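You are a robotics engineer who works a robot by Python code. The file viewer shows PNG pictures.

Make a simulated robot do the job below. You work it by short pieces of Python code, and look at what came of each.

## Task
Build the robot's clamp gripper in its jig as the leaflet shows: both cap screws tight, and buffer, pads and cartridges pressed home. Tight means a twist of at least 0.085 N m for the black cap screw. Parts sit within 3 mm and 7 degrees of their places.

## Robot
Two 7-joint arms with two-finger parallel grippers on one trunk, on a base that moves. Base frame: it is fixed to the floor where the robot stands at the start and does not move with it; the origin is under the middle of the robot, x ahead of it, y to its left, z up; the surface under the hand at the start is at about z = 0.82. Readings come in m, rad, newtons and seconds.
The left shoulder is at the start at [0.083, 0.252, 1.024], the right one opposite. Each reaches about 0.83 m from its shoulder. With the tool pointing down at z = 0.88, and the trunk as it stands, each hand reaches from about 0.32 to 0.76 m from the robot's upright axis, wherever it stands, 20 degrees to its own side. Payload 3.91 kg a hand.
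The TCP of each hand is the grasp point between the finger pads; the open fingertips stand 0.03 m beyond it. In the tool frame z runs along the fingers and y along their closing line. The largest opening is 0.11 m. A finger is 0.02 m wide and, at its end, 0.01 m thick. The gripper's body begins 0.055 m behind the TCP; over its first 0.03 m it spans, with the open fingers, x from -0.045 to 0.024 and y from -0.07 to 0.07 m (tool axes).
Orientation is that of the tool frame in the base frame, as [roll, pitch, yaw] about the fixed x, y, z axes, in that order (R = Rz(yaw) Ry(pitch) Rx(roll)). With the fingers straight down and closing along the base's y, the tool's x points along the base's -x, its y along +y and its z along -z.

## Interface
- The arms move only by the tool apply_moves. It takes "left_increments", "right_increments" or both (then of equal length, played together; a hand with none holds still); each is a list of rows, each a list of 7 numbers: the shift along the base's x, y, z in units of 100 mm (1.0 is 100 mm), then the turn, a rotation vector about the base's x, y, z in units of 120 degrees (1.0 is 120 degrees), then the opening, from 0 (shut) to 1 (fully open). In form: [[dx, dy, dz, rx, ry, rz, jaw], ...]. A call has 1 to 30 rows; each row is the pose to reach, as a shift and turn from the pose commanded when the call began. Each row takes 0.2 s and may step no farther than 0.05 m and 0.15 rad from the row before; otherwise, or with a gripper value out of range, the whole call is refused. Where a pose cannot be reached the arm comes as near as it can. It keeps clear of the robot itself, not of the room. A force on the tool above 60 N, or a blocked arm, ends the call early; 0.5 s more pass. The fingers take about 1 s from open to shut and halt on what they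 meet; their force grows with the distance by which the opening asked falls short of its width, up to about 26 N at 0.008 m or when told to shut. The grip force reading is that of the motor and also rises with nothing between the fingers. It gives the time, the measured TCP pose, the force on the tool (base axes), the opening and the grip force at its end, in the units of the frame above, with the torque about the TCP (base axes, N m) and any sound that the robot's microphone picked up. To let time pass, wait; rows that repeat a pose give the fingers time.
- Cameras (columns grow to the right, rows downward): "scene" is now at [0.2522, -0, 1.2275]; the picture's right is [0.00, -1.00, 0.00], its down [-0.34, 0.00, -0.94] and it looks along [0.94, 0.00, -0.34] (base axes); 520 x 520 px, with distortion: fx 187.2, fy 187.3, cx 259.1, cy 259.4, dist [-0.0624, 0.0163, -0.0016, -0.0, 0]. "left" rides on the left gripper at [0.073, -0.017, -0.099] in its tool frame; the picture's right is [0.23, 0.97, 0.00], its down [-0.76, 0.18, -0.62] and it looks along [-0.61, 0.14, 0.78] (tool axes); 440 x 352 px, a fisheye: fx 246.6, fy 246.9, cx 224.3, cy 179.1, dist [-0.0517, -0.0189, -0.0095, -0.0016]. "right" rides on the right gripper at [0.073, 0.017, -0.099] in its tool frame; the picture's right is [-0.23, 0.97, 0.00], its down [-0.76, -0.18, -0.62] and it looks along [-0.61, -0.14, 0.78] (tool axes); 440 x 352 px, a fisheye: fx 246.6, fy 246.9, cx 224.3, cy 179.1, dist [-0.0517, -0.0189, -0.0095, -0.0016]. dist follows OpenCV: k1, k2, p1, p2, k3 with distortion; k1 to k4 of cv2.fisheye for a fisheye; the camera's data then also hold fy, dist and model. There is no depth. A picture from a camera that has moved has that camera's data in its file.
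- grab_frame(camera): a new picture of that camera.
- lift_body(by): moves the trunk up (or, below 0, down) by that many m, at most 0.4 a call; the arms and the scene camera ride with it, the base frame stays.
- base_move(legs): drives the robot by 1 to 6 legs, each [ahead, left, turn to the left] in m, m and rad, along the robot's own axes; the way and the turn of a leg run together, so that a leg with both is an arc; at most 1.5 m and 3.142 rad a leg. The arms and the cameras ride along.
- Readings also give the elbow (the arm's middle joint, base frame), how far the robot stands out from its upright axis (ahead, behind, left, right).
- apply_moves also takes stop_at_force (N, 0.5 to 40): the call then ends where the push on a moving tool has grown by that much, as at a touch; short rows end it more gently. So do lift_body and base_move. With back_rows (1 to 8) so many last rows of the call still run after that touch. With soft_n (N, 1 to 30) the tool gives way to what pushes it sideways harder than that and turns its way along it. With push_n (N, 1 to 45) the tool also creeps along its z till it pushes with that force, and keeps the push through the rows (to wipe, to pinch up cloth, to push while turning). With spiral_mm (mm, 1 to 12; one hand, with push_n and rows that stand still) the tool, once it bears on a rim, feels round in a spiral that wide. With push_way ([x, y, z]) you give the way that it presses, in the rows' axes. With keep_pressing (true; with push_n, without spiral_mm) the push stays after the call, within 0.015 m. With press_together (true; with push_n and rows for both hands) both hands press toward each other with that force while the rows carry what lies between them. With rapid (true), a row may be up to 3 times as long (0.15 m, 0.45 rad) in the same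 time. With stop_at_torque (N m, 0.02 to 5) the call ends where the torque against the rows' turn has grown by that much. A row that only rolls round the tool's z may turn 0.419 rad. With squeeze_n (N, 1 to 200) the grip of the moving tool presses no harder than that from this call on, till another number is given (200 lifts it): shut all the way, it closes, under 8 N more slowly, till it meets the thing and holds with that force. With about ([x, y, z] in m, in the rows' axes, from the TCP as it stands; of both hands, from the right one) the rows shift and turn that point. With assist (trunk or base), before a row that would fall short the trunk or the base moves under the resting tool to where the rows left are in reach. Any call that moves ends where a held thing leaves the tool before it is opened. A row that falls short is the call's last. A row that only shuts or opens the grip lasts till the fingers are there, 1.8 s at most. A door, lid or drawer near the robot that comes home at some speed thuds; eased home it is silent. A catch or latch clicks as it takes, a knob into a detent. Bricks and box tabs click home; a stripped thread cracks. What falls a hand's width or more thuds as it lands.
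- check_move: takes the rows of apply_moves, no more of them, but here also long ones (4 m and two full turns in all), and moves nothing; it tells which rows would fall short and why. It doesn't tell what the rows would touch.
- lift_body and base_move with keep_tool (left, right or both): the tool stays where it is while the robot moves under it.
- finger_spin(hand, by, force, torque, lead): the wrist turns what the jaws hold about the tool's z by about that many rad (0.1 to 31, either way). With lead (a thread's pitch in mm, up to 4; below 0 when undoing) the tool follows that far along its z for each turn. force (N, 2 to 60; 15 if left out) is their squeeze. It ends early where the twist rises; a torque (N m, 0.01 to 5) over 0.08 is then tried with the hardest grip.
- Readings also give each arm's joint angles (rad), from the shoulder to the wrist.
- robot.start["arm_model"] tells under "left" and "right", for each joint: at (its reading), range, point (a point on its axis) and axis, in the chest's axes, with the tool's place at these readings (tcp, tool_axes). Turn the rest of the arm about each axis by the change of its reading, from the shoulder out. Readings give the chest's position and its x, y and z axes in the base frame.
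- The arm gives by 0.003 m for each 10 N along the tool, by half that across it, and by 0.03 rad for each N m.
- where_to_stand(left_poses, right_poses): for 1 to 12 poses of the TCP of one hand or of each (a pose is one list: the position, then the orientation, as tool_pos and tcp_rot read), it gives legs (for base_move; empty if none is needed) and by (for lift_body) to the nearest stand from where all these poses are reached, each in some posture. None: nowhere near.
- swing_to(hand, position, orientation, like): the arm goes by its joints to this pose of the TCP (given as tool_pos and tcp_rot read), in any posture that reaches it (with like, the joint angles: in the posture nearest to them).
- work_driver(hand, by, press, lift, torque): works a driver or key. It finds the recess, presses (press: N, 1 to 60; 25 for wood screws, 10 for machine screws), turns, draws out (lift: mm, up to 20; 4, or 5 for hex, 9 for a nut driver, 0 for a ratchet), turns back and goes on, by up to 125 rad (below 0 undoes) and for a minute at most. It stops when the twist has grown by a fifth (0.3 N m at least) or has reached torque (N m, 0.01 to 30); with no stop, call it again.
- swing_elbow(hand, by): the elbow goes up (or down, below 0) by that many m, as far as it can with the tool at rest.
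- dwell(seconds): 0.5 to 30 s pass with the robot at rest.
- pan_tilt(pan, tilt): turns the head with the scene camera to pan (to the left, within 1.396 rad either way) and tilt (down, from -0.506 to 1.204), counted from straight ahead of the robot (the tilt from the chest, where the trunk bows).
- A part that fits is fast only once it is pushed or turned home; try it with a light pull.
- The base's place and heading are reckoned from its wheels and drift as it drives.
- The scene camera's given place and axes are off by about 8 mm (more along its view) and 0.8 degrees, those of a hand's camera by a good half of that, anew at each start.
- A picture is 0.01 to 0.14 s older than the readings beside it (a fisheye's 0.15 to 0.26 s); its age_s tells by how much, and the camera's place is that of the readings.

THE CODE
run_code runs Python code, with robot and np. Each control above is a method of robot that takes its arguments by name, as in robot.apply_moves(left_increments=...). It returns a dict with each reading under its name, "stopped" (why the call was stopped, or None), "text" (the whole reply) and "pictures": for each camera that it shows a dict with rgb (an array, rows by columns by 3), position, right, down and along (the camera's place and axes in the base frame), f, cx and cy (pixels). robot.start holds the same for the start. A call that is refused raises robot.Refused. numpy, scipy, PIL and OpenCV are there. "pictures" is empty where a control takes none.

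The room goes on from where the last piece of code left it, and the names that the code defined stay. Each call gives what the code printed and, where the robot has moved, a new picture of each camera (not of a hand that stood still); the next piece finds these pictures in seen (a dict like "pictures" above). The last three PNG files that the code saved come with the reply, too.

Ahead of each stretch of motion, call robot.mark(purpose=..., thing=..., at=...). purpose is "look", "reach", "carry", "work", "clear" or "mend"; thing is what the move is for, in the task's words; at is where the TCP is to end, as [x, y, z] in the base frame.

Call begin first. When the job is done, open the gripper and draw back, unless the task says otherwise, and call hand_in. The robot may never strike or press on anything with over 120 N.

Request:
begin()

```text
The code runs in /workdir/runs/start0.
time: 0.0
left_tool_pos: [0.3948, 0.1749, 1.0816]
left_tcp_rot: [3.141, -0.001, 3.141]
left_contact_force: [0.0, -0.6, 0.1]
left_wrist_torque: [-0.02, -0.03, 0.03]
left_gripper_width: 0.1099
left_finger_force: 0.0
left_joint angles: [2.515, 0.688, -1.164, 1.963, -1.04, 2.011, -1.686]
left_elbow: [0.3381, 0.4428, 1.1274]
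right_tool_pos: [0.3352, -0.1469, 1.0855]
right_tcp_rot: [3.14, -0.001, -3.141]
right_contact_force: [0.1, -0.2, -0.4]
right_wrist_torque: [0.01, -0.02, 0.0]
right_gripper_width: 0.1101
right_finger_force: 0.0
right_joint angles: [2.484, 0.595, -1.023, 2.101, -0.925, 2.009, -1.408]
right_elbow: [0.3541, -0.4153, 1.1307]
trunk travel left (down, up): [-0.285, 0.23]
robot x, y, heading: [-0.0022, 0.001, 0.001]
stands out: [0.444, 0.318, 0.515, 0.492]
chest position: [0.0681, -0.0003, 1.0341]
chest axes: [[0.8249, 0.0, -0.5652], [0.0, 1.0, 0.0], [0.5652, 0.0, 0.8249]]
head pan, tilt: [0.0, 0.351]
at 0 s; pictures: scene, right, left
```

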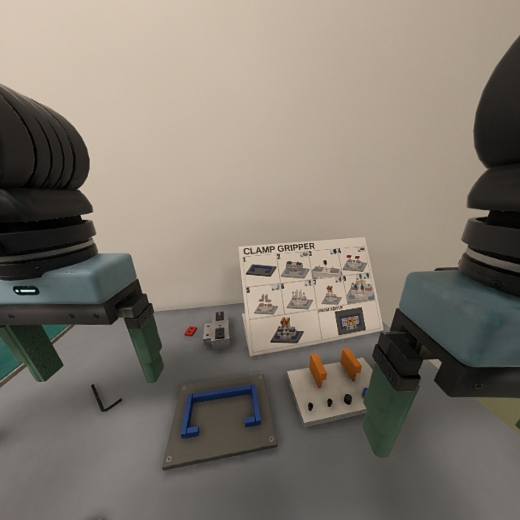

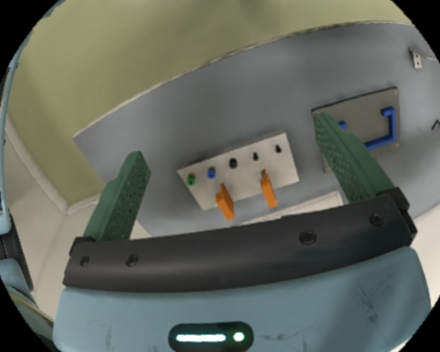

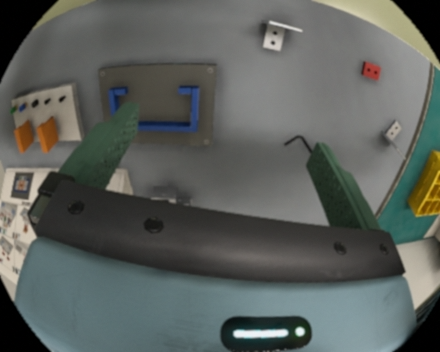

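```python
import numpy as np, cv2
from PIL import Image
print(robot.start.keys())
p=robot.start['pictures']
for k,v in p.items():
    print(k,{a:(b if a!='rgb' else b.shape) for a,b in v.items()})
def crop(pic,x0,y0,x1,y1,s,name):
    im=pic['rgb'] if isinstance(pic,dict) else pic
    Image.fromarray(im[y0:y1,x0:x1]).resize((int((x1-x0)*s),int((y1-y0)*s)),Image.LANCZOS).save(name)
crop(p['scene'],225,225,395,365,7,'a.png')
print(robot.start['arm_model'])
```

```text
dict_keys(['stopped', 'text', 'time', 'left_tool_pos', 'left_tcp_rot', 'left_contact_force', 'left_wrist_torque', 'left_gripper_width', 'left_finger_force', 'left_joint angles', 'left_elbow', 'right_tool_pos', 'right_tcp_rot', 'right_contact_force', 'right_wrist_torque', 'right_gripper_width', 'right_finger_force', 'right_joint angles', 'right_elbow', 'trunk travel left (down, up)', 'robot x, y, heading', 'stands out', 'chest position', 'chest axes', 'head pan, tilt', 'pictures', 'arm_model'])
scene {'position': array([ 0.2522, -0.    ,  1.2275]), 'right': array([ 0., -1.,  0.]), 'down': array([-0.3429,  0.    , -0.9394]), 'along': array([ 0.9394,  0.    , -0.3429]), 'f': 187.2, 'cx': 259.1, 'cy': 259.4, 'fy': 187.3, 'dist': array([-0.0624,  0.0163, -0.0016, -0.    ,  0.    ]), 'model': 'radial', 'age_s': 0.037, 'rgb': (520, 520, 3)}
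right {'position': array([ 0.2616, -0.1286,  1.1851]), 'right': array([2.269e-01, 9.739e-01, 4.000e-04]), 'down': array([ 0.7616, -0.1778,  0.6232]), 'along': array([ 0.607 , -0.1411, -0.7821]), 'f': 246.6, 'cx': 224.3, 'cy': 179.1, 'fy': 246.9, 'dist': array([-0.0517, -0.0189, -0.0095, -0.0016]), 'model': 'fisheye', 'age_s': 0.208, 'rgb': (352, 440, 3)}
left {'position': array([0.3212, 0.1567, 1.1833]), 'right': array([-2.271e-01,  9.739e-01,  7.000e-04]), 'down': array([0.7625, 0.1772, 0.6223]), 'along': array([ 0.606 ,  0.1419, -0.7827]), 'f': 246.6, 'cx': 224.3, 'cy': 179.1, 'fy': 246.9, 'dist': array([-0.0517, -0.0189, -0.0095, -0.0016]), 'model': 'fisheye', 'age_s': 0.223, 'rgb': (352, 440, 3)}
{'left': {'at': [2.51484, 0.68696, -1.16448, 1.96367, -1.04004, 2.00992, -1.68669], 'range': [[-1.15192, 2.96706], [-0.40143, 2.56563], [-2.56563, 2.56563], [0.03491, 2.51327], [-2.86234, 2.86234], [-2.00713, 2.00713], [-3.00197, 3.00197]], 'point': [[0.02, 0.182, 0.0], [0.02, 0.252, 0.0], [0.0653, 0.3153, 0.0625], [0.1716, 0.4418, 0.2295], [0.1693, 0.3628, 0.2953], [0.1372, 0.175, 0.381], [0.1682, 0.175, 0.3356]], 'axis': [[0.0, -1.0, 0.0], [-0.81, 0.0, 0.5865], [-0.4534, -0.6342, -0.6262], [0.891, -0.3056, -0.3357], [0.1537, 0.8989, -0.4103], [0.8194, 0.1161, 0.5613], [-0.5652, 0.0002, 0.825]], 'slides': [False, False, False, False, False, False, False], 'tcp': [0.2445, 0.175, 0.2243], 'tool_axes': [[-0.825, -0.0006, -0.5652], [-0.0004, 1.0, -0.0005], [0.5652, -0.0002, -0.825]]}, 'right': {'at': [2.4836, 0.59446, -1.02276, 2.10207, -0.9252, 2.0094, -1.40918], 'range': [[-1.15192, 2.96706], [-0.40143, 2.56563], [-2.56563, 2.56563], [0.03491, 2.51327], [-2.86234, 2.86234], [-2.00713, 2.00713], [-3.00197, 3.00197]], 'point': [[0.02, -0.182, 0.0], [0.02, -0.252, 0.0], [0.0706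, -0.3079, 0.0654], [0.185, -0.4172, 0.239], [0.1609, -0.3331, 0.293], [0.0857, -0.1465, 0.3491], [0.1168, -0.1464, 0.3038]], 'axis': [[0.0, -1.0, 0.0], [0.7912, 0.0, -0.6116], [0.5067, -0.5601, 0.6555], [-0.8538, -0.4317, 0.2911], [-0.3601, 0.8934, 0.2687], [-0.8141, -0.1602, -0.5582], [0.5654, 0.0006, -0.8248]], 'slides': [False, False, False, False, False, False, False], 'tcp': [0.1931, -0.1464, 0.1924], 'tool_axes': [[-0.8248, 0.0007, -0.5654], [0.0003, 1.0, 0.0009], [0.5654, 0.0006, -0.8248]]}}
at 0 s; pictures: a.png
```

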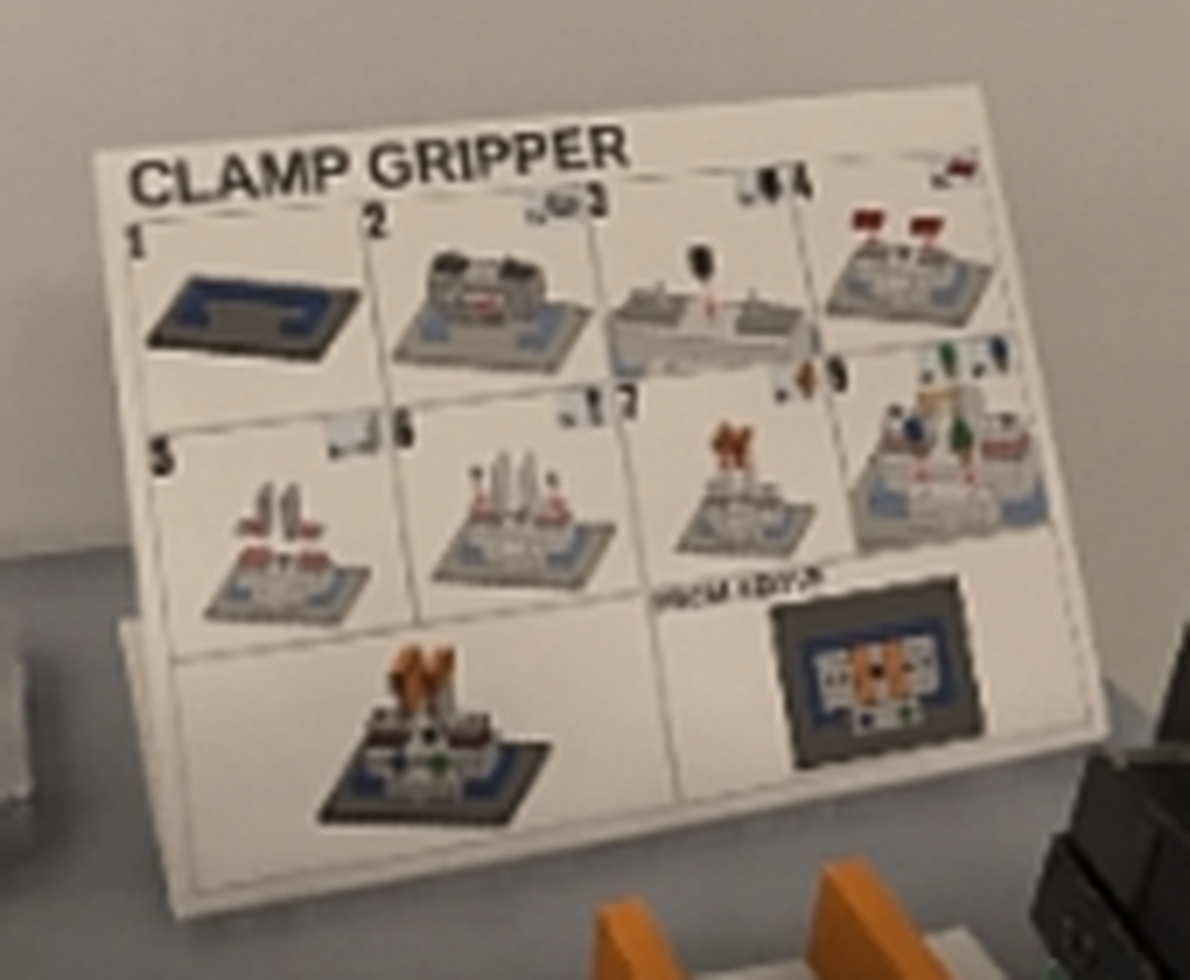

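```python
from scipy.spatial.transform import Rotation as Rot
def K_(c): return np.array([[c['f'],0,c['cx']],[0,c.get('fy',c['f']),c['cy']],[0,0,1.]])
def Rc(c): return np.stack([c['right'],c['down'],c['along']],1)
def ray(c,u,v):
    pt=np.array([[[u,v]]],float)
    if c['model']=='fisheye': n=cv2.fisheye.undistortPoints(pt,K_(c),np.array(c['dist'],float))[0,0]
    else: n=cv2.undistortPointsIter(pt,K_(c),np.array(c['dist'],float),None,None,(3,100,1e-9))[0,0]
    d=Rc(c)@np.array([n[0],n[1],1]); return d/np.linalg.norm(d)
def hit(c,u,v,z):
    d=ray(c,u,v); return c['position']+d*(z-c['position'][2])/d[2]
def proj(c,P):
    P=np.atleast_2d(np.array(P,float)); q=(P-c['position'])@Rc(c)
    if c['model']=='fisheye':
        r=np.hypot(q[:,0],q[:,1]); th=np.arctan2(r,q[:,2]); k=c['dist']
        td=th*(1+k[0]*th**2+k[1]*th**4+k[2]*th**6+k[3]*th**8)
        x=q[:,0]/np.maximum(r,1e-9)*td; y=q[:,1]/np.maximum(r,1e-9)*td
        x[th>1.25]=1e3
    else:
        a=q[:,0]/q[:,2]; b=q[:,1]/q[:,2]; r2=a*a+b*b; k=c['dist']
        g=1+k[0]*r2+k[1]*r2**2+k[4]*r2**3
        x=a*g+2*k[2]*a*b+k[3]*(r2+2*a*a); y=b*g+k[2]*(r2+2*b*b)+2*k[3]*a*b
        x[q[:,2]<0.01]=1e3
    return np.stack([c['f']*x+c['cx'],c.get('fy',c['f'])*y+c['cy']],1)
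def ortho(c,x0,x1,y0,y1,z,res=0.0005,name=None,grid=0.02):
    # picture up = +x, left = +y
    xs=np.arange(x1,x0,-res); ys=np.arange(y1,y0,-res)
    X,Y=np.meshgrid(xs,ys,indexing='ij')
    uv=proj(c,np.stack([X.ravel(),Y.ravel(),np.full(X.size,z)],1)).astype(np.float32)
    im=cv2.remap(c['rgb'],uv[:,0].reshape(X.shape),uv[:,1].reshape(X.shape),cv2.INTER_CUBIC)
    im=np.ascontiguousarray(im)
    if grid:
        ov=im.copy()
        for x in np.arange(np.ceil(x0/grid)*grid,x1,grid):
            r=int(round((x1-x)/res)); cv2.line(ov,(0,r),(im.shape[1],r),(255,255,0),1); cv2.putText(im,'%.3f'%x,(2,r-2),0,0.4,(255,255,0),1);cv2.putText(ov,'%.3f'%x,(2,r-2),0,0.4,(255,255,0),1)
        for y in np.arange(np.ceil(y0/grid)*grid,y1,grid):
            r=int(round((y1-y)/res)); cv2.line(ov,(r,0),(r,im.shape[0]),(255,255,0),1); cv2.putText(im,'%.3f'%y,(r+2,12),0,0.4,(255,255,0),1);cv2.putText(ov,'%.3f'%y,(r+2,12),0,0.4,(255,255,0),1)
        im=cv2.addWeighted(im,0.75,ov,0.25,0)
    if name: Image.fromarray(im).save(name)
    return im
S0=p
ortho(p['left'],0.25,0.85,-0.3,0.6,0.82,0.0008,'a.png',0.05)
ortho(p['scene'],0.25,0.85,-0.4,0.5,0.82,0.0008,'b.png',0.05)
ortho(p['right'],0.25,0.85,-0.5,0.4,0.82,0.0008,'c.png',0.05)
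```

```text
at 0 s; pictures: a.png, b.png, c.png
```

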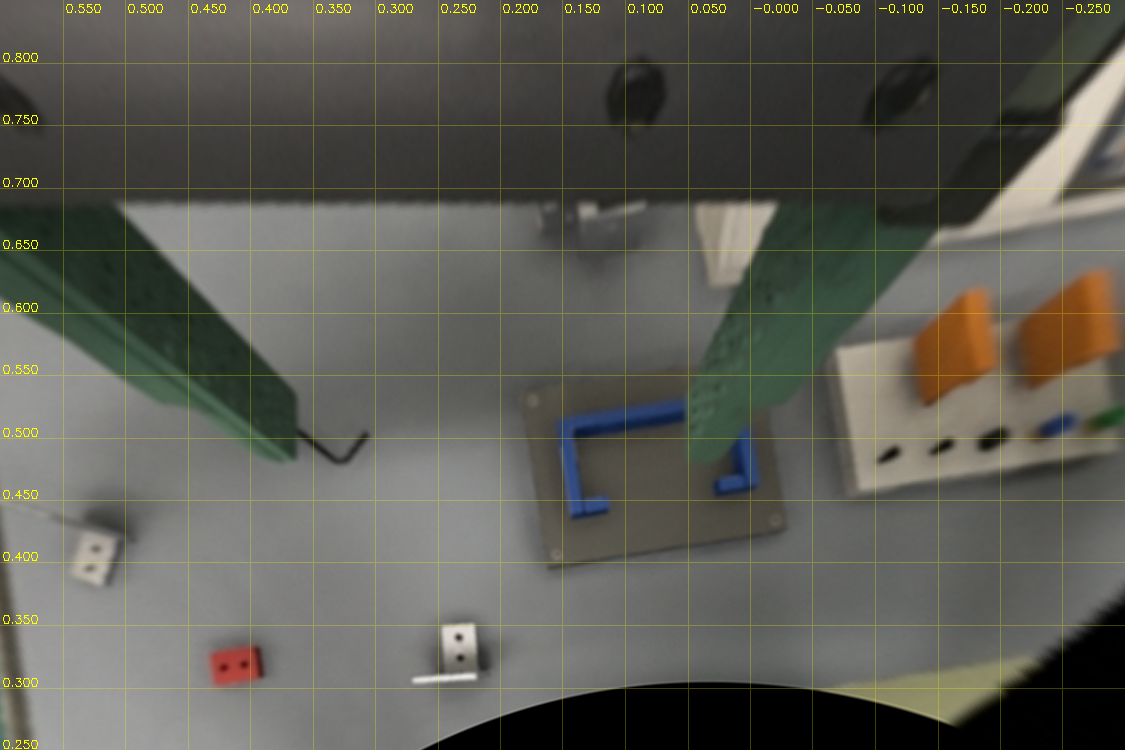

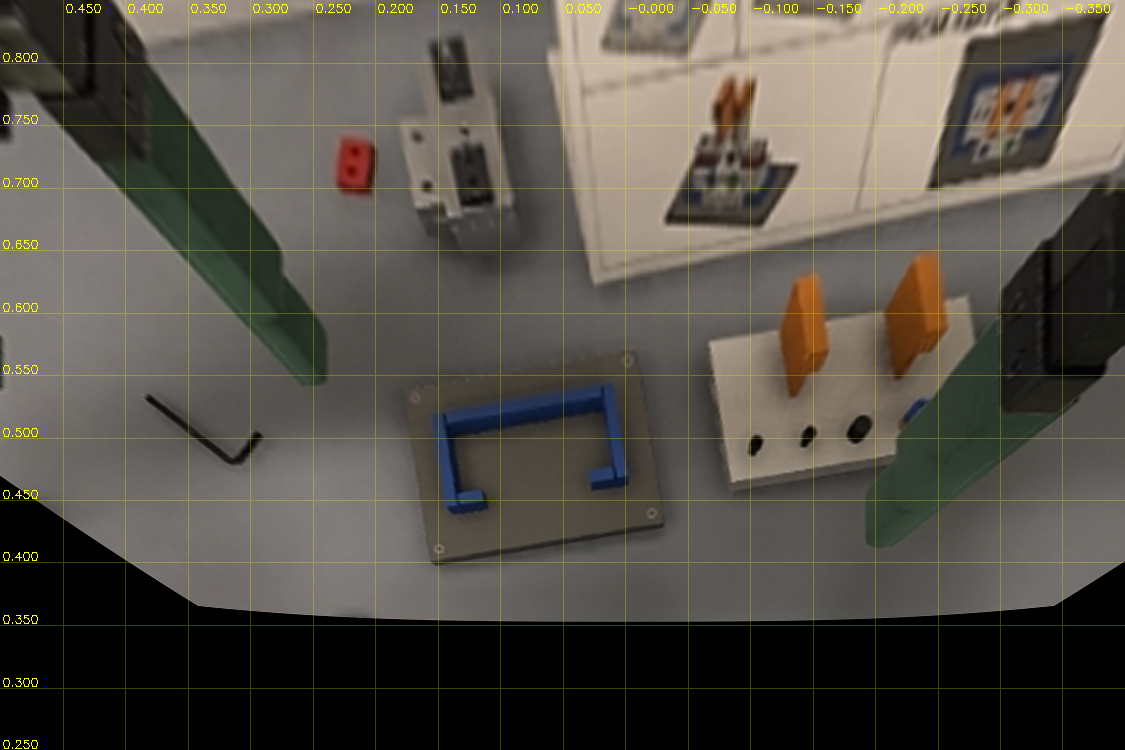

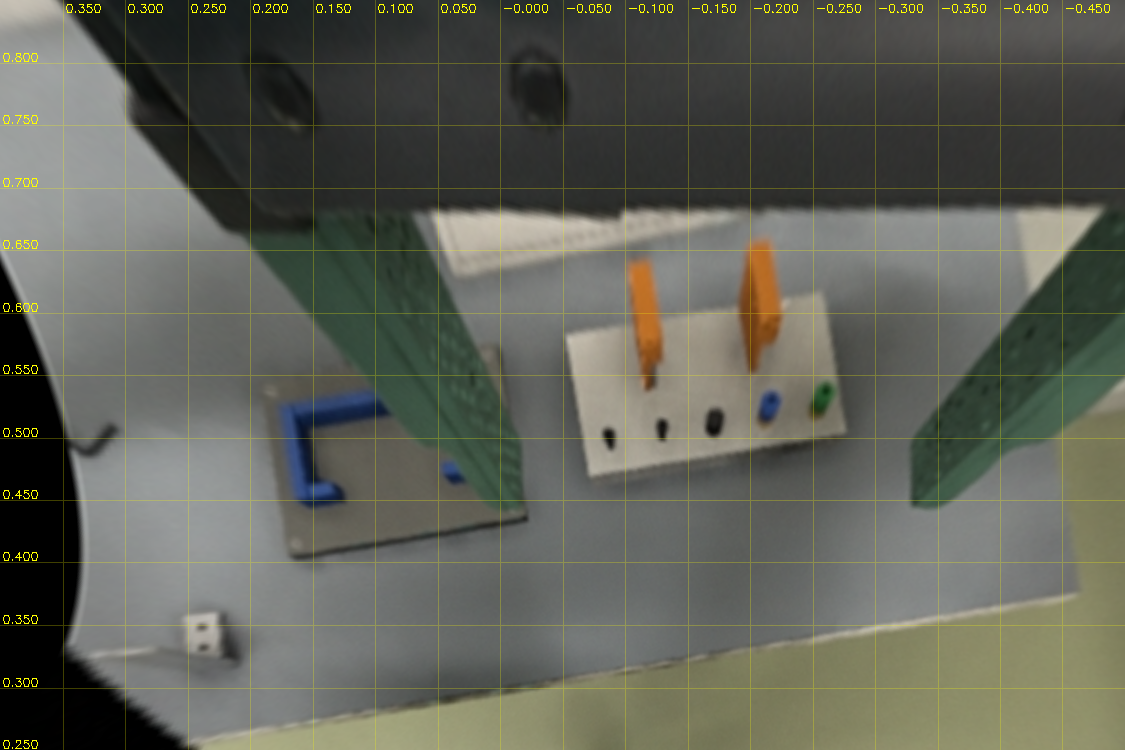

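```python
c=S0['scene']
def cp(x,y): return (225+x/7-0.5,225+y/7-0.5)
BL=hit(c,*cp(178,918),0.822); BR=hit(c,*cp(1112,742),0.822)
print(BL,BR,np.linalg.norm(BL-BR))
e=(BR-BL)/np.linalg.norm(BR-BL)
for B,q in ((BL,cp(95,152)),(BR,cp(978,85))):
    d=ray(c,*q); t=((B-c['position'])@e)/(d@e); T=c['position']+t*d; print(T,np.linalg.norm(T-B))
    for t in np.arange(0.5,0.8,0.02):
        T=c['position']+t*d; print('   ',round(t,2),T.round(3),round(np.linalg.norm(T-B),3),round((T-B)@e,3))
crop(S0['scene'],170,295,250,365,12,'a.png')
crop(S0['left'],240,0,440,170,6,'b.png')
crop(S0['right'],165,120,315,235,8,'c.png')
```

```text
[0.62134179 0.0242288  0.822     ] [ 0.70960609 -0.39076993  0.822     ] 0.42428119688831983
[0.81762342 0.0659751  1.06510779] 0.3152310764058909
    0.5 [0.73  0.056 1.09 ] 0.291 -0.008
    0.52 [0.749 0.058 1.085] 0.294 -0.006
    0.54 [0.768 0.06  1.079] 0.298 -0.005
    0.56 [0.787 0.062 1.074] 0.304 -0.003
    0.58 [0.806 0.065 1.068] 0.311 -0.001
    0.6 [0.825 0.067 1.063] 0.319 0.001
    0.62 [0.844 0.069 1.057] 0.327 0.003
    0.64 [0.864 0.071 1.052] 0.337 0.004
    0.66 [0.883 0.074 1.046] 0.348 0.006
    0.68 [0.902 0.076 1.041] 0.359 0.008
    0.7 [0.921 0.078 1.035] 0.372 0.01
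    0.72 [0.94 0.08 1.03] 0.385 0.011
    0.74 [0.959 0.082 1.024] 0.398 0.013
    0.76 [0.978 0.085 1.019] 0.412 0.015
    0.78 [0.997 0.087 1.014] 0.426 0.017
    0.8 [1.016 0.089 1.008] 0.441 0.019
[ 0.86548662 -0.35761637  1.0856445 ] 0.30806869784912744
    0.5 [ 0.676 -0.247  1.13 ] 0.341 -0.148
    0.52 [ 0.693 -0.257  1.126] 0.332 -0.134
    0.54 [ 0.71  -0.267  1.122] 0.324 -0.121
    0.56 [ 0.727 -0.277  1.118] 0.317 -0.108
    0.58 [ 0.744 -0.287  1.114] 0.312 -0.095
    0.6 [ 0.76  -0.296  1.11 ] 0.307 -0.082
    0.62 [ 0.777 -0.306  1.106] 0.304 -0.069
    0.64 [ 0.794 -0.316  1.102] 0.302 -0.055
    0.66 [ 0.811 -0.326  1.098] 0.301 -0.042
    0.68 [ 0.828 -0.336  1.094] 0.302 -0.029
    0.7 [ 0.845 -0.346  1.09 ] 0.304 -0.016
    0.72 [ 0.862 -0.356  1.086] 0.307 -0.003
    0.74 [ 0.879 -0.366  1.083] 0.312 0.011
    0.76 [ 0.896 -0.375  1.079] 0.318 0.024
    0.78 [ 0.913 -0.385  1.075] 0.324 0.037
    0.8 [ 0.93  -0.395  1.071] 0.332 0.05
at 0 s; pictures: a.png, b.png, c.png
```

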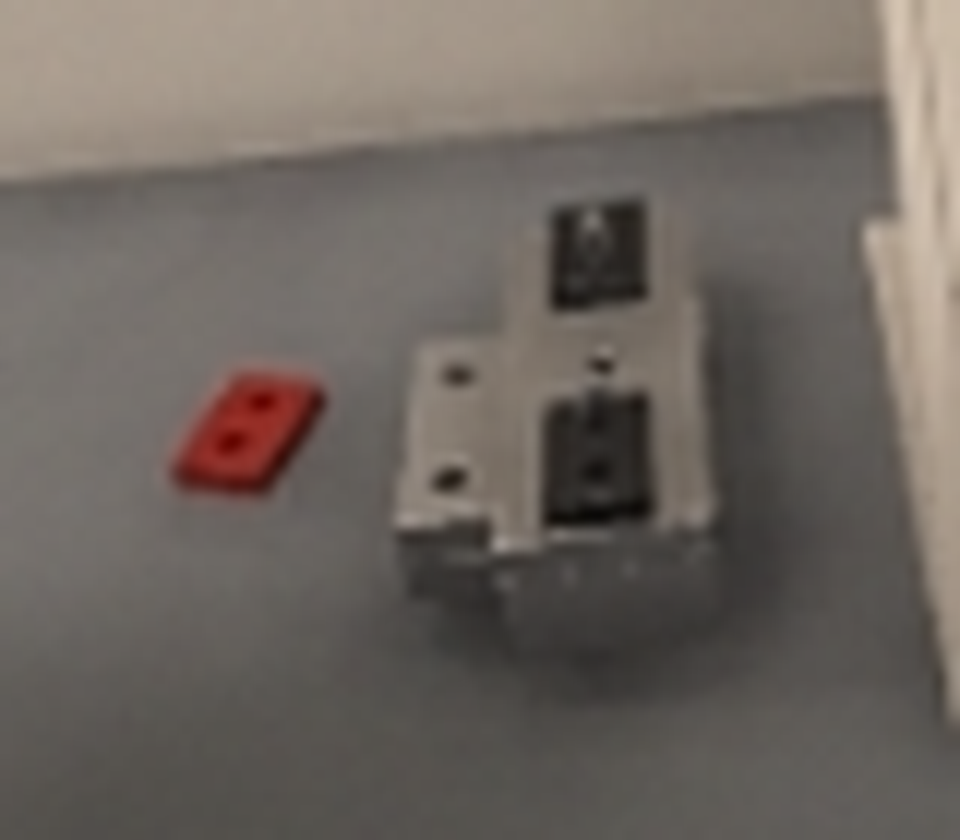

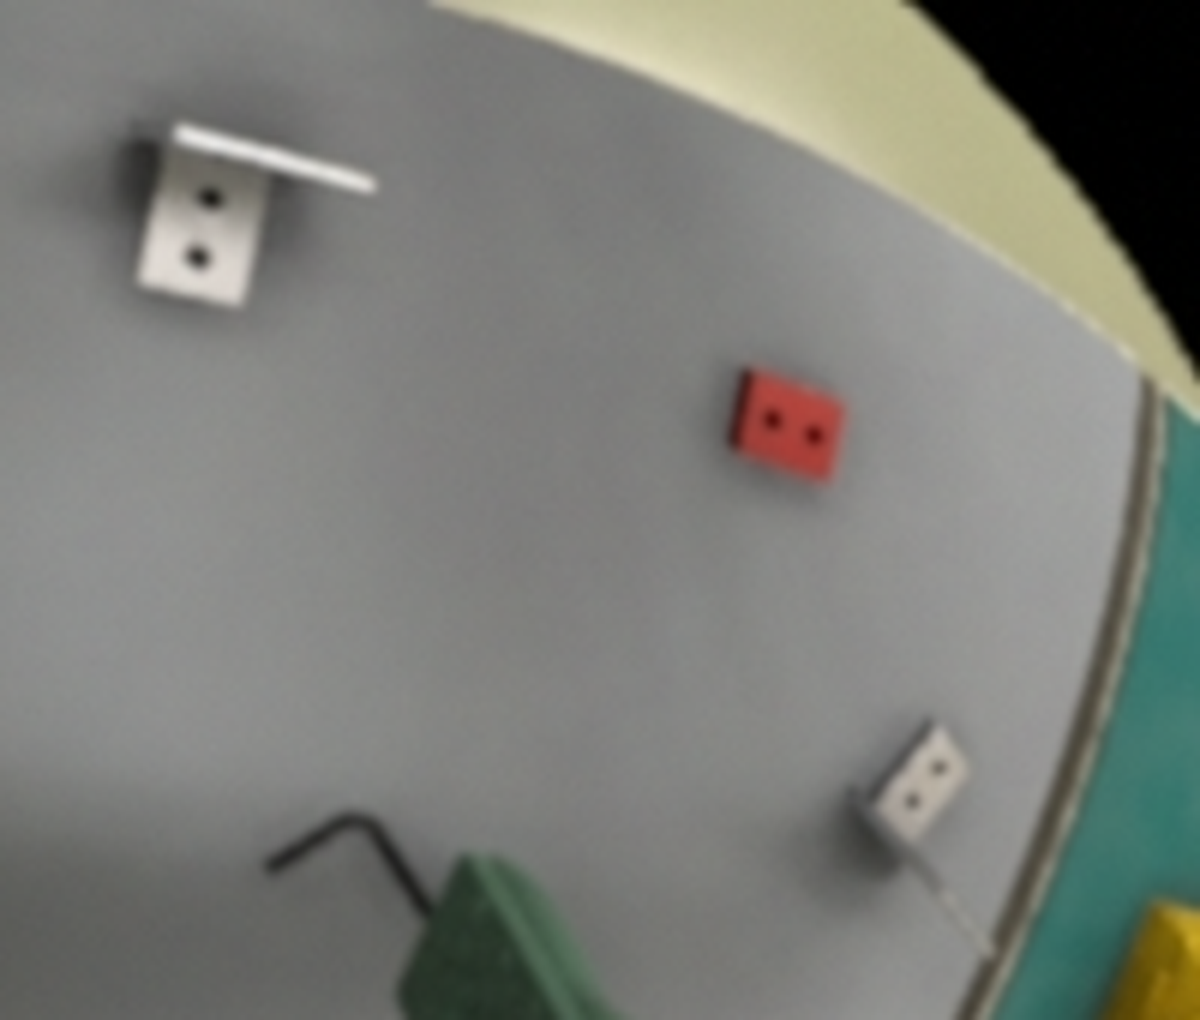

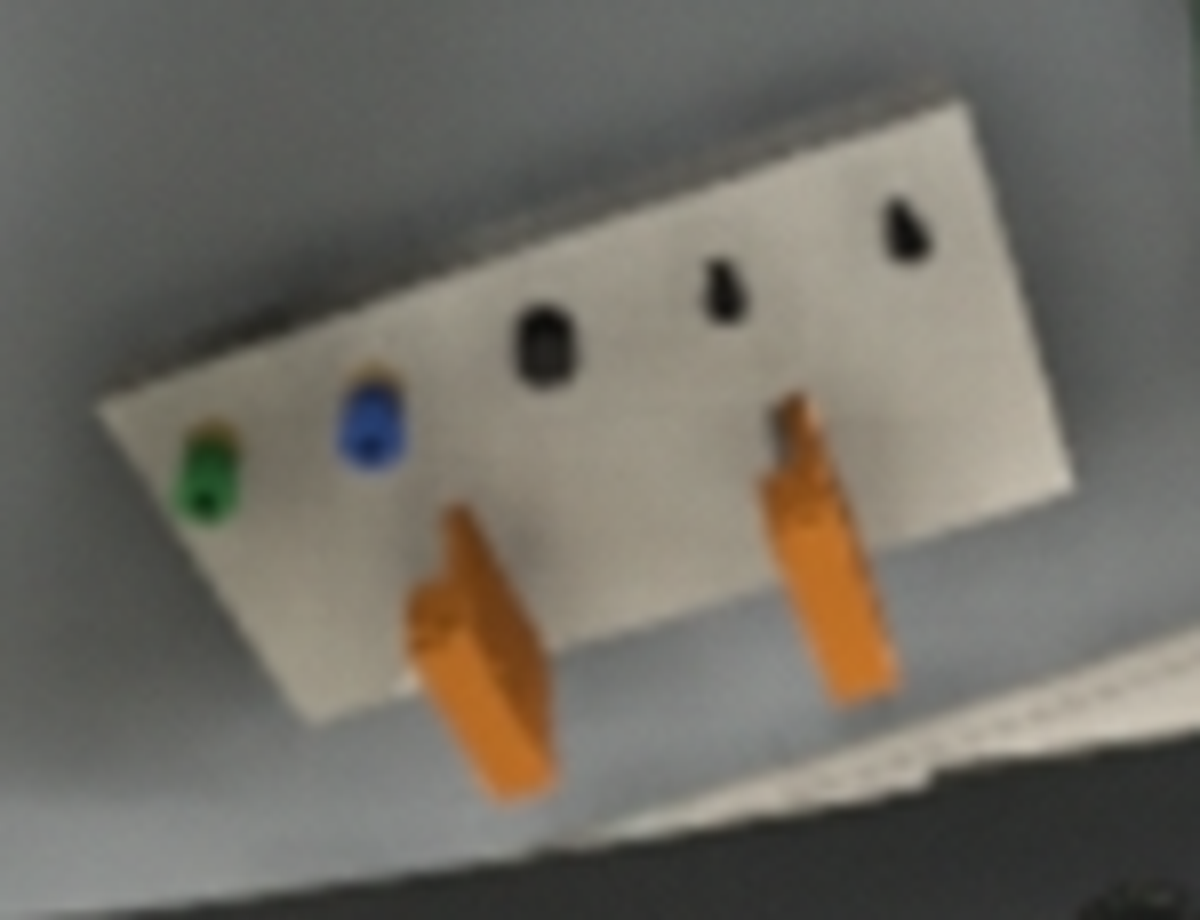

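```python
from scipy.spatial.transform import Slerp
from scipy.interpolate import PchipInterpolator
import pickle
R0=np.diag([-1.,1,-1])
def Rz(d): return Rot.from_euler('z',d,degrees=True).as_matrix()
def Ry(d): return Rot.from_euler('y',d,degrees=True).as_matrix()
def Rx(d): return Rot.from_euler('x',d,degrees=True).as_matrix()
def RT(psi,pitch=0,roll=0): return Rz(psi)@Ry(-pitch)@Rx(roll)@R0
ST=dict(robot.start)
LOG=[]   # (name, picture, tool pos, tool R, opening)
def pose(h,s=None):
    s=s or ST
    return np.array(s[h+'_tool_pos'],float),Rot.from_euler('xyz',s[h+'_tcp_rot']).as_matrix()
def keep(r):
    for k,v in r.items():
        if k not in('pictures',): ST[k]=v
    return r
def snap(cam):
    r=robot.grab_frame(camera=cam); c=dict(r['pictures'][cam]); c['cam']=cam
    if cam!='scene':
        c['tp'],c['tR']=pose(cam); c['w']=ST[cam+'_gripper_width']
    c['id']=len(LOG); LOG.append(c); return c
for k in('scene','left','right'):
    c=dict(S0[k]); c['cam']=k
    if k!='scene': c['tp'],c['tR']=pose(k); c['w']=0.11
    c['id']=len(LOG); LOG.append(c)
MOUNT={}
for k in('left','right'):
    tp,tR=pose(k); MOUNT[k]=(tR.T@(S0[k]['position']-tp),tR.T@Rc(S0[k])); print(k,MOUNT[k])
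def vcam(h,P,R):
    c=dict(S0[h]); c['position']=np.array(P)+R@MOUNT[h][0]; M=R@MOUNT[h][1]; c['right'],c['down'],c['along']=M.T; return c
JAW={'left':1.0,'right':1.0}
def rows(h,wps,v=0.04,w=0.13,n=None,ease=True):
    # wps: list of (pos,R or None,jaw or None); smooth path from the present pose
    P0,Rs=pose(h); Ps=[P0];RR=[Rs];Js=[JAW[h]]
    for wp in wps:
        Ps.append(np.array(wp[0],float)); RR.append(RR[-1] if wp[1] is None else wp[1]); Js.append(Js[-1] if wp[2] is None else wp[2])
    T=[0]
    for i in range(1,len(Ps)):
        T.append(T[-1]+max(np.linalg.norm(Ps[i]-Ps[i-1])/v,Rot.from_matrix(RR[i]@RR[i-1].T).magnitude()/w,0.3))
    T=np.array(T); f=PchipInterpolator(T,np.array(Ps)); sl=Slerp(T,Rot.from_matrix(np.array(RR)))
    N=n or int(np.ceil(T[-1]+(1.5 if ease else 0)))
    while True:
        sp=np.ones(N)
        if ease and N>=4: sp[0]=0.5; sp[-1]=0.3; sp[-2]=0.7
        t=np.minimum(np.cumsum(sp)/sp.sum()*T[-1],T[-1])
        pp=f(t)-P0; rr=(sl(t)*Rot.from_matrix(Rs).inv())
        dp=np.linalg.norm(np.diff(np.vstack([[0,0,0],pp]),axis=0),axis=1).max()
        al=Rot.concatenate([Rot.identity(),rr]); dr=(al[1:]*al[:-1].inv()).magnitude().max()
        if (dp<0.0495 and dr<0.148) or n: break
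        N+=1
    rv=rr.as_rotvec()
    for i in range(1,N):
        if np.linalg.norm(rv[i]-rv[i-1])>3: a=np.linalg.norm(rv[i]); rv[i]=rv[i]/a*(a-2*np.pi)
    return np.hstack([pp*10,rv/np.radians(120),np.interp(t,T,Js)[:,None]]).tolist()
def show(r,hs=('left','right')):
    print('t',r.get('time'),'stopped:',r.get('stopped'))
    for h in hs:
        P,R=pose(h); e=Rot.from_matrix(R@R0.T).as_euler('ZYX',degrees=True)
        print(h,P.round(4),'psi,pitch,roll',(e*[1,-1,1]).round(2),'F',ST[h+'_contact_force'],'T',ST[h+'_wrist_torque'],'w',ST[h+'_gripper_width'],'grip',ST[h+'_finger_force'],'q',ST[h+'_joint angles'])
    known=('time','left_','right_','trunk','robot x','stands','chest','head')
    for l in r['text'].split('\n'):
        if not l.startswith(known) or 'mean' in l: print('  >',l)
def go(left=None,right=None,v=0.04,w=0.13,check=False,hold=0,**kw):
    d={}
    W={'left':left,'right':right}; W={h:x for h,x in W.items() if x}
    N=max(len(rows(h,x,v,w)) for h,x in W.items())
    for h,x in W.items():
        rr=rows(h,x,v,w,n=N); d[h+'_increments']=rr+[rr[-1]]*hold
    if check:
        r=robot.check_move(**d); print(N,'rows;',r['text']); return r
    r=keep(robot.apply_moves(**d,**kw))
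    for h in W: JAW[h]=d[h+'_increments'][-1][6]
    show(r,list(W)); return r
up=np.array([0.17*0.978,0.17*0.208,0.255])
def leafpts():
    return np.array([BL+(BR-BL)*a+up*b for a in np.linspace(0,1,41) for b in (0,0.3,0.6,0.9)]+[BL+(BR-BL)*a+up*b for a in np.linspace(0,1,5) for b in np.linspace(0,0.9,30)])
ims=[]
for P,R in (([0.62,-0.2,1.09],RT(20,50)),([0.62,-0.2,1.06],RT(20,60)),([0.62,-0.21,1.10],RT(12,55)),([0.60,-0.21,1.08],RT(12,60))):
    c=vcam('right',P,R); im=S0['right']['rgb'].copy()
    for u,v in proj(c,leafpts()):
        if abs(u)<1000: cv2.circle(im,(int(u),int(v)),1,(255,0,0),-1)
    ims.append(im)
    go(right=[(P,R,None)],check=True)
Image.fromarray(np.vstack([np.hstack(ims[:2]),np.hstack(ims[2:])])).save('a.png')
go(left=[([0.62,0.13,0.98],RT(8),None)],check=True)
go(left=[([0.68,0.12,0.87],RT(8),None)],check=True)
go(left=[([0.48,0.075,0.87],RT(100),None)],check=True)
```

```text
left (array([ 0.07369086, -0.01818338, -0.10163715]), array([[ 2.27677732e-01, -7.61772167e-01, -6.06698193e-01],
       [ 9.73765346e-01,  1.78021096e-01,  1.41795588e-01],
       [ 1.04782970e-04, -6.22956688e-01,  7.82177866e-01]]))
right (array([ 0.0736887 ,  0.0185021 , -0.09949702]), array([[-2.27476632e-01, -7.60870912e-01, -6.07698066e-01],
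       [ 9.73765120e-01, -1.77257354e-01, -1.42704183e-01],
       [ 9.23394122e-04, -6.24244284e-01,  7.81266405e-01]]))
9 rows; every row is in reach
10 rows; every row is in reach
10 rows; every row is in reach
10 rows; every row is in reach
8 rows; every row is in reach
11 rows; every row is in reach
15 rows; every row is in reach
at 0 s; pictures: scene, a.png
```

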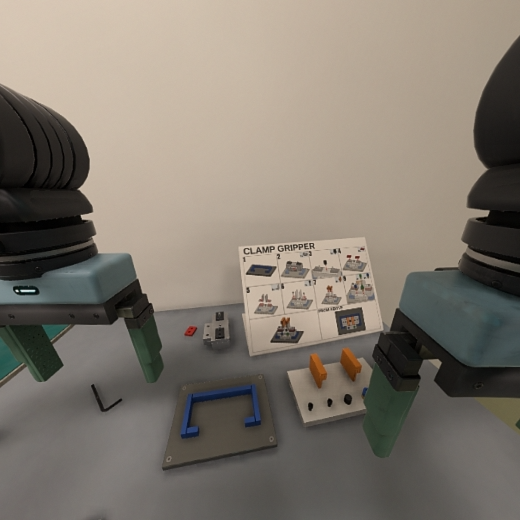

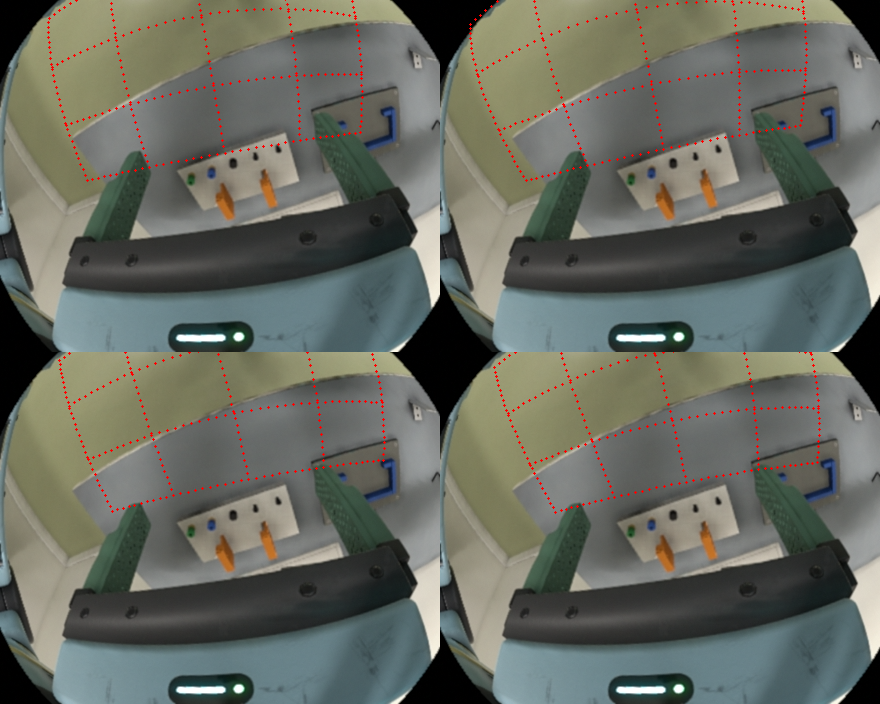

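```python
robot.mark(purpose='look',thing='leaflet',at=[0.62,-0.2,1.085])
r=go(left=[([0.47,0.13,0.99],RT(5),None)],right=[([0.62,-0.2,1.085],RT(17,47),None)])
L1=snap('left');R1=snap('right');C1=snap('scene')
for c in (L1,R1): print(c['tR'].T@(c['position']-c['tp']),(c['tR'].T@Rc(c)).round(4))
print(r['text'])
```

```text
t 2.2 stopped: None
left [0.4697 0.1293 0.9928] psi,pitch,roll [ 5.13 -0.11 -0.03] F [0.1, -0.7, 0.5] T [-0.02, -0.03, -0.01] w 0.1099 grip 0.2 q [2.445, 0.586, -1.429, 1.847, -1.265, 1.785, -1.745]
right [ 0.6203 -0.201   1.0859] psi,pitch,roll [16.99 46.81 -0.44] F [0.3, 0.4, 0.0] T [0.03, 0.02, -0.04] w 0.1101 grip 0.0 q [2.37, 0.798, -1.246, 1.789, -1.864, 1.375, -2.435]
  > left joints allow a turn about the tool's z of: [1.222, -4.887]
  > right joints allow a turn about the tool's z of: [5.76, -0.524]
[ 0.07357693 -0.01776439 -0.09914253] [[ 0.2252 -0.7619 -0.6071]
 [ 0.9743  0.175   0.1418]
 [-0.0018 -0.6235  0.7818]]
[ 0.0731472   0.01541311 -0.0987905 ] [[-2.267e-01 -7.617e-01 -6.070e-01]
 [ 9.740e-01 -1.771e-01 -1.414e-01]
 [ 3.000e-04 -6.233e-01  7.820e-01]]
time: 2.2
left_tool_pos: [0.4697, 0.1293, 0.9928]
left_tcp_rot: [-3.141, -0.002, -3.052]
left_contact_force: [0.1, -0.7, 0.5]
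left_wrist_torque: [-0.02, -0.03, -0.01]
left_gripper_width: 0.1099
left_finger_force: 0.2
left_joint angles: [2.445, 0.586, -1.429, 1.847, -1.265, 1.785, -1.745]
left_elbow: [0.3658, 0.4108, 1.1076]
right_tool_pos: [0.6203, -0.201, 1.0859]
right_tcp_rot: [-3.134, 0.817, -2.845]
right_contact_force: [0.3, 0.4, 0.0]
right_wrist_torque: [0.03, 0.02, -0.04]
right_gripper_width: 0.1101
right_finger_force: 0.0
right_joint angles: [2.37, 0.798, -1.246, 1.789, -1.864, 1.375, -2.435]
right_elbow: [0.3286, -0.4728, 1.0852]
left joints allow a turn about the tool's z of: [1.222, -4.887]
right joints allow a turn about the tool's z of: [5.76, -0.524]
trunk travel left (down, up): [-0.285, 0.23]
robot x, y, heading: [-0.0022, 0.001, 0.001]
stands out: [0.667, 0.318, 0.477, 0.546]
chest position: [0.0682, -0.0003, 1.0344]
chest axes: [[0.825, 0.0, -0.5651], [0.0, 1.0, 0.0], [0.5651, 0.0, 0.825]]
head pan, tilt: [0.0, 0.351]
at 2 s; pictures: scene, right, left
```

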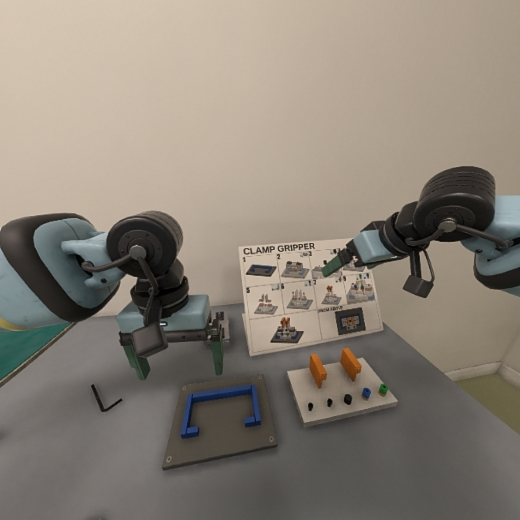

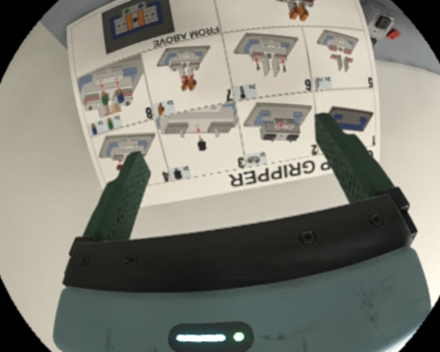

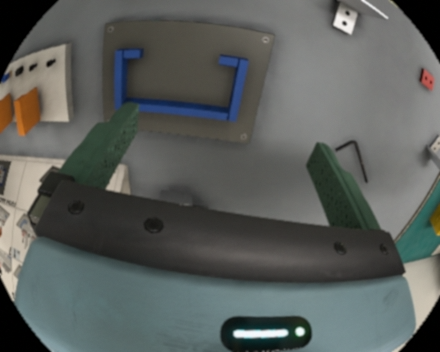

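```python
def plane_view(c,O,ex,ey,a0,a1,b0,b1,res,name=None):
    A,B=np.meshgrid(np.arange(a0,a1,res),np.arange(b1,b0,-res))
    P=np.array(O)+A.reshape(-1,1)*np.array(ex)+B.reshape(-1,1)*np.array(ey)
    uv=proj(c,P).astype(np.float32)
    im=cv2.remap(c['rgb'],uv[:,0].reshape(A.shape),uv[:,1].reshape(A.shape),cv2.INTER_LANCZOS4)
    if name: Image.fromarray(im).save(name)
    return im
def sharp(im,s=4,a=1.0):
    f=im.astype(np.float32); return np.clip(f+a*(f-cv2.GaussianBlur(f,(0,0),s)),0,255).astype(np.uint8)
fr=[robot.grab_frame(camera='right')['pictures']['right'] for i in range(6)]
print([f['position'] for f in fr]); print(np.std([f['rgb'].astype(float) for f in fr],0).mean())
R1['rgb']=np.mean([f['rgb'] for f in fr],0).round().astype(np.uint8)
eu=up/np.linalg.norm(up)
Image.fromarray(sharp(plane_view(R1,BL,e,eu,-0.01,0.23,0.07,0.29,0.0002),5)).save('a.png')
Image.fromarray(sharp(plane_view(R1,BL,e,eu,0.19,0.43,0.07,0.29,0.0002),5)).save('b.png')
Image.fromarray(sharp(plane_view(R1,BL,e,eu,0.05,0.40,-0.01,0.13,0.00025),5)).save('c.png')
```

```text
[array([ 0.4989, -0.2212,  1.1001]), array([ 0.4989, -0.2212,  1.1001]), array([ 0.4989, -0.2212,  1.1001]), array([ 0.4989, -0.2212,  1.1001]), array([ 0.4989, -0.2212,  1.1001]), array([ 0.4989, -0.2212,  1.1001])]
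5.7687803292316495
at 2 s; pictures: a.png, b.png, c.png
```

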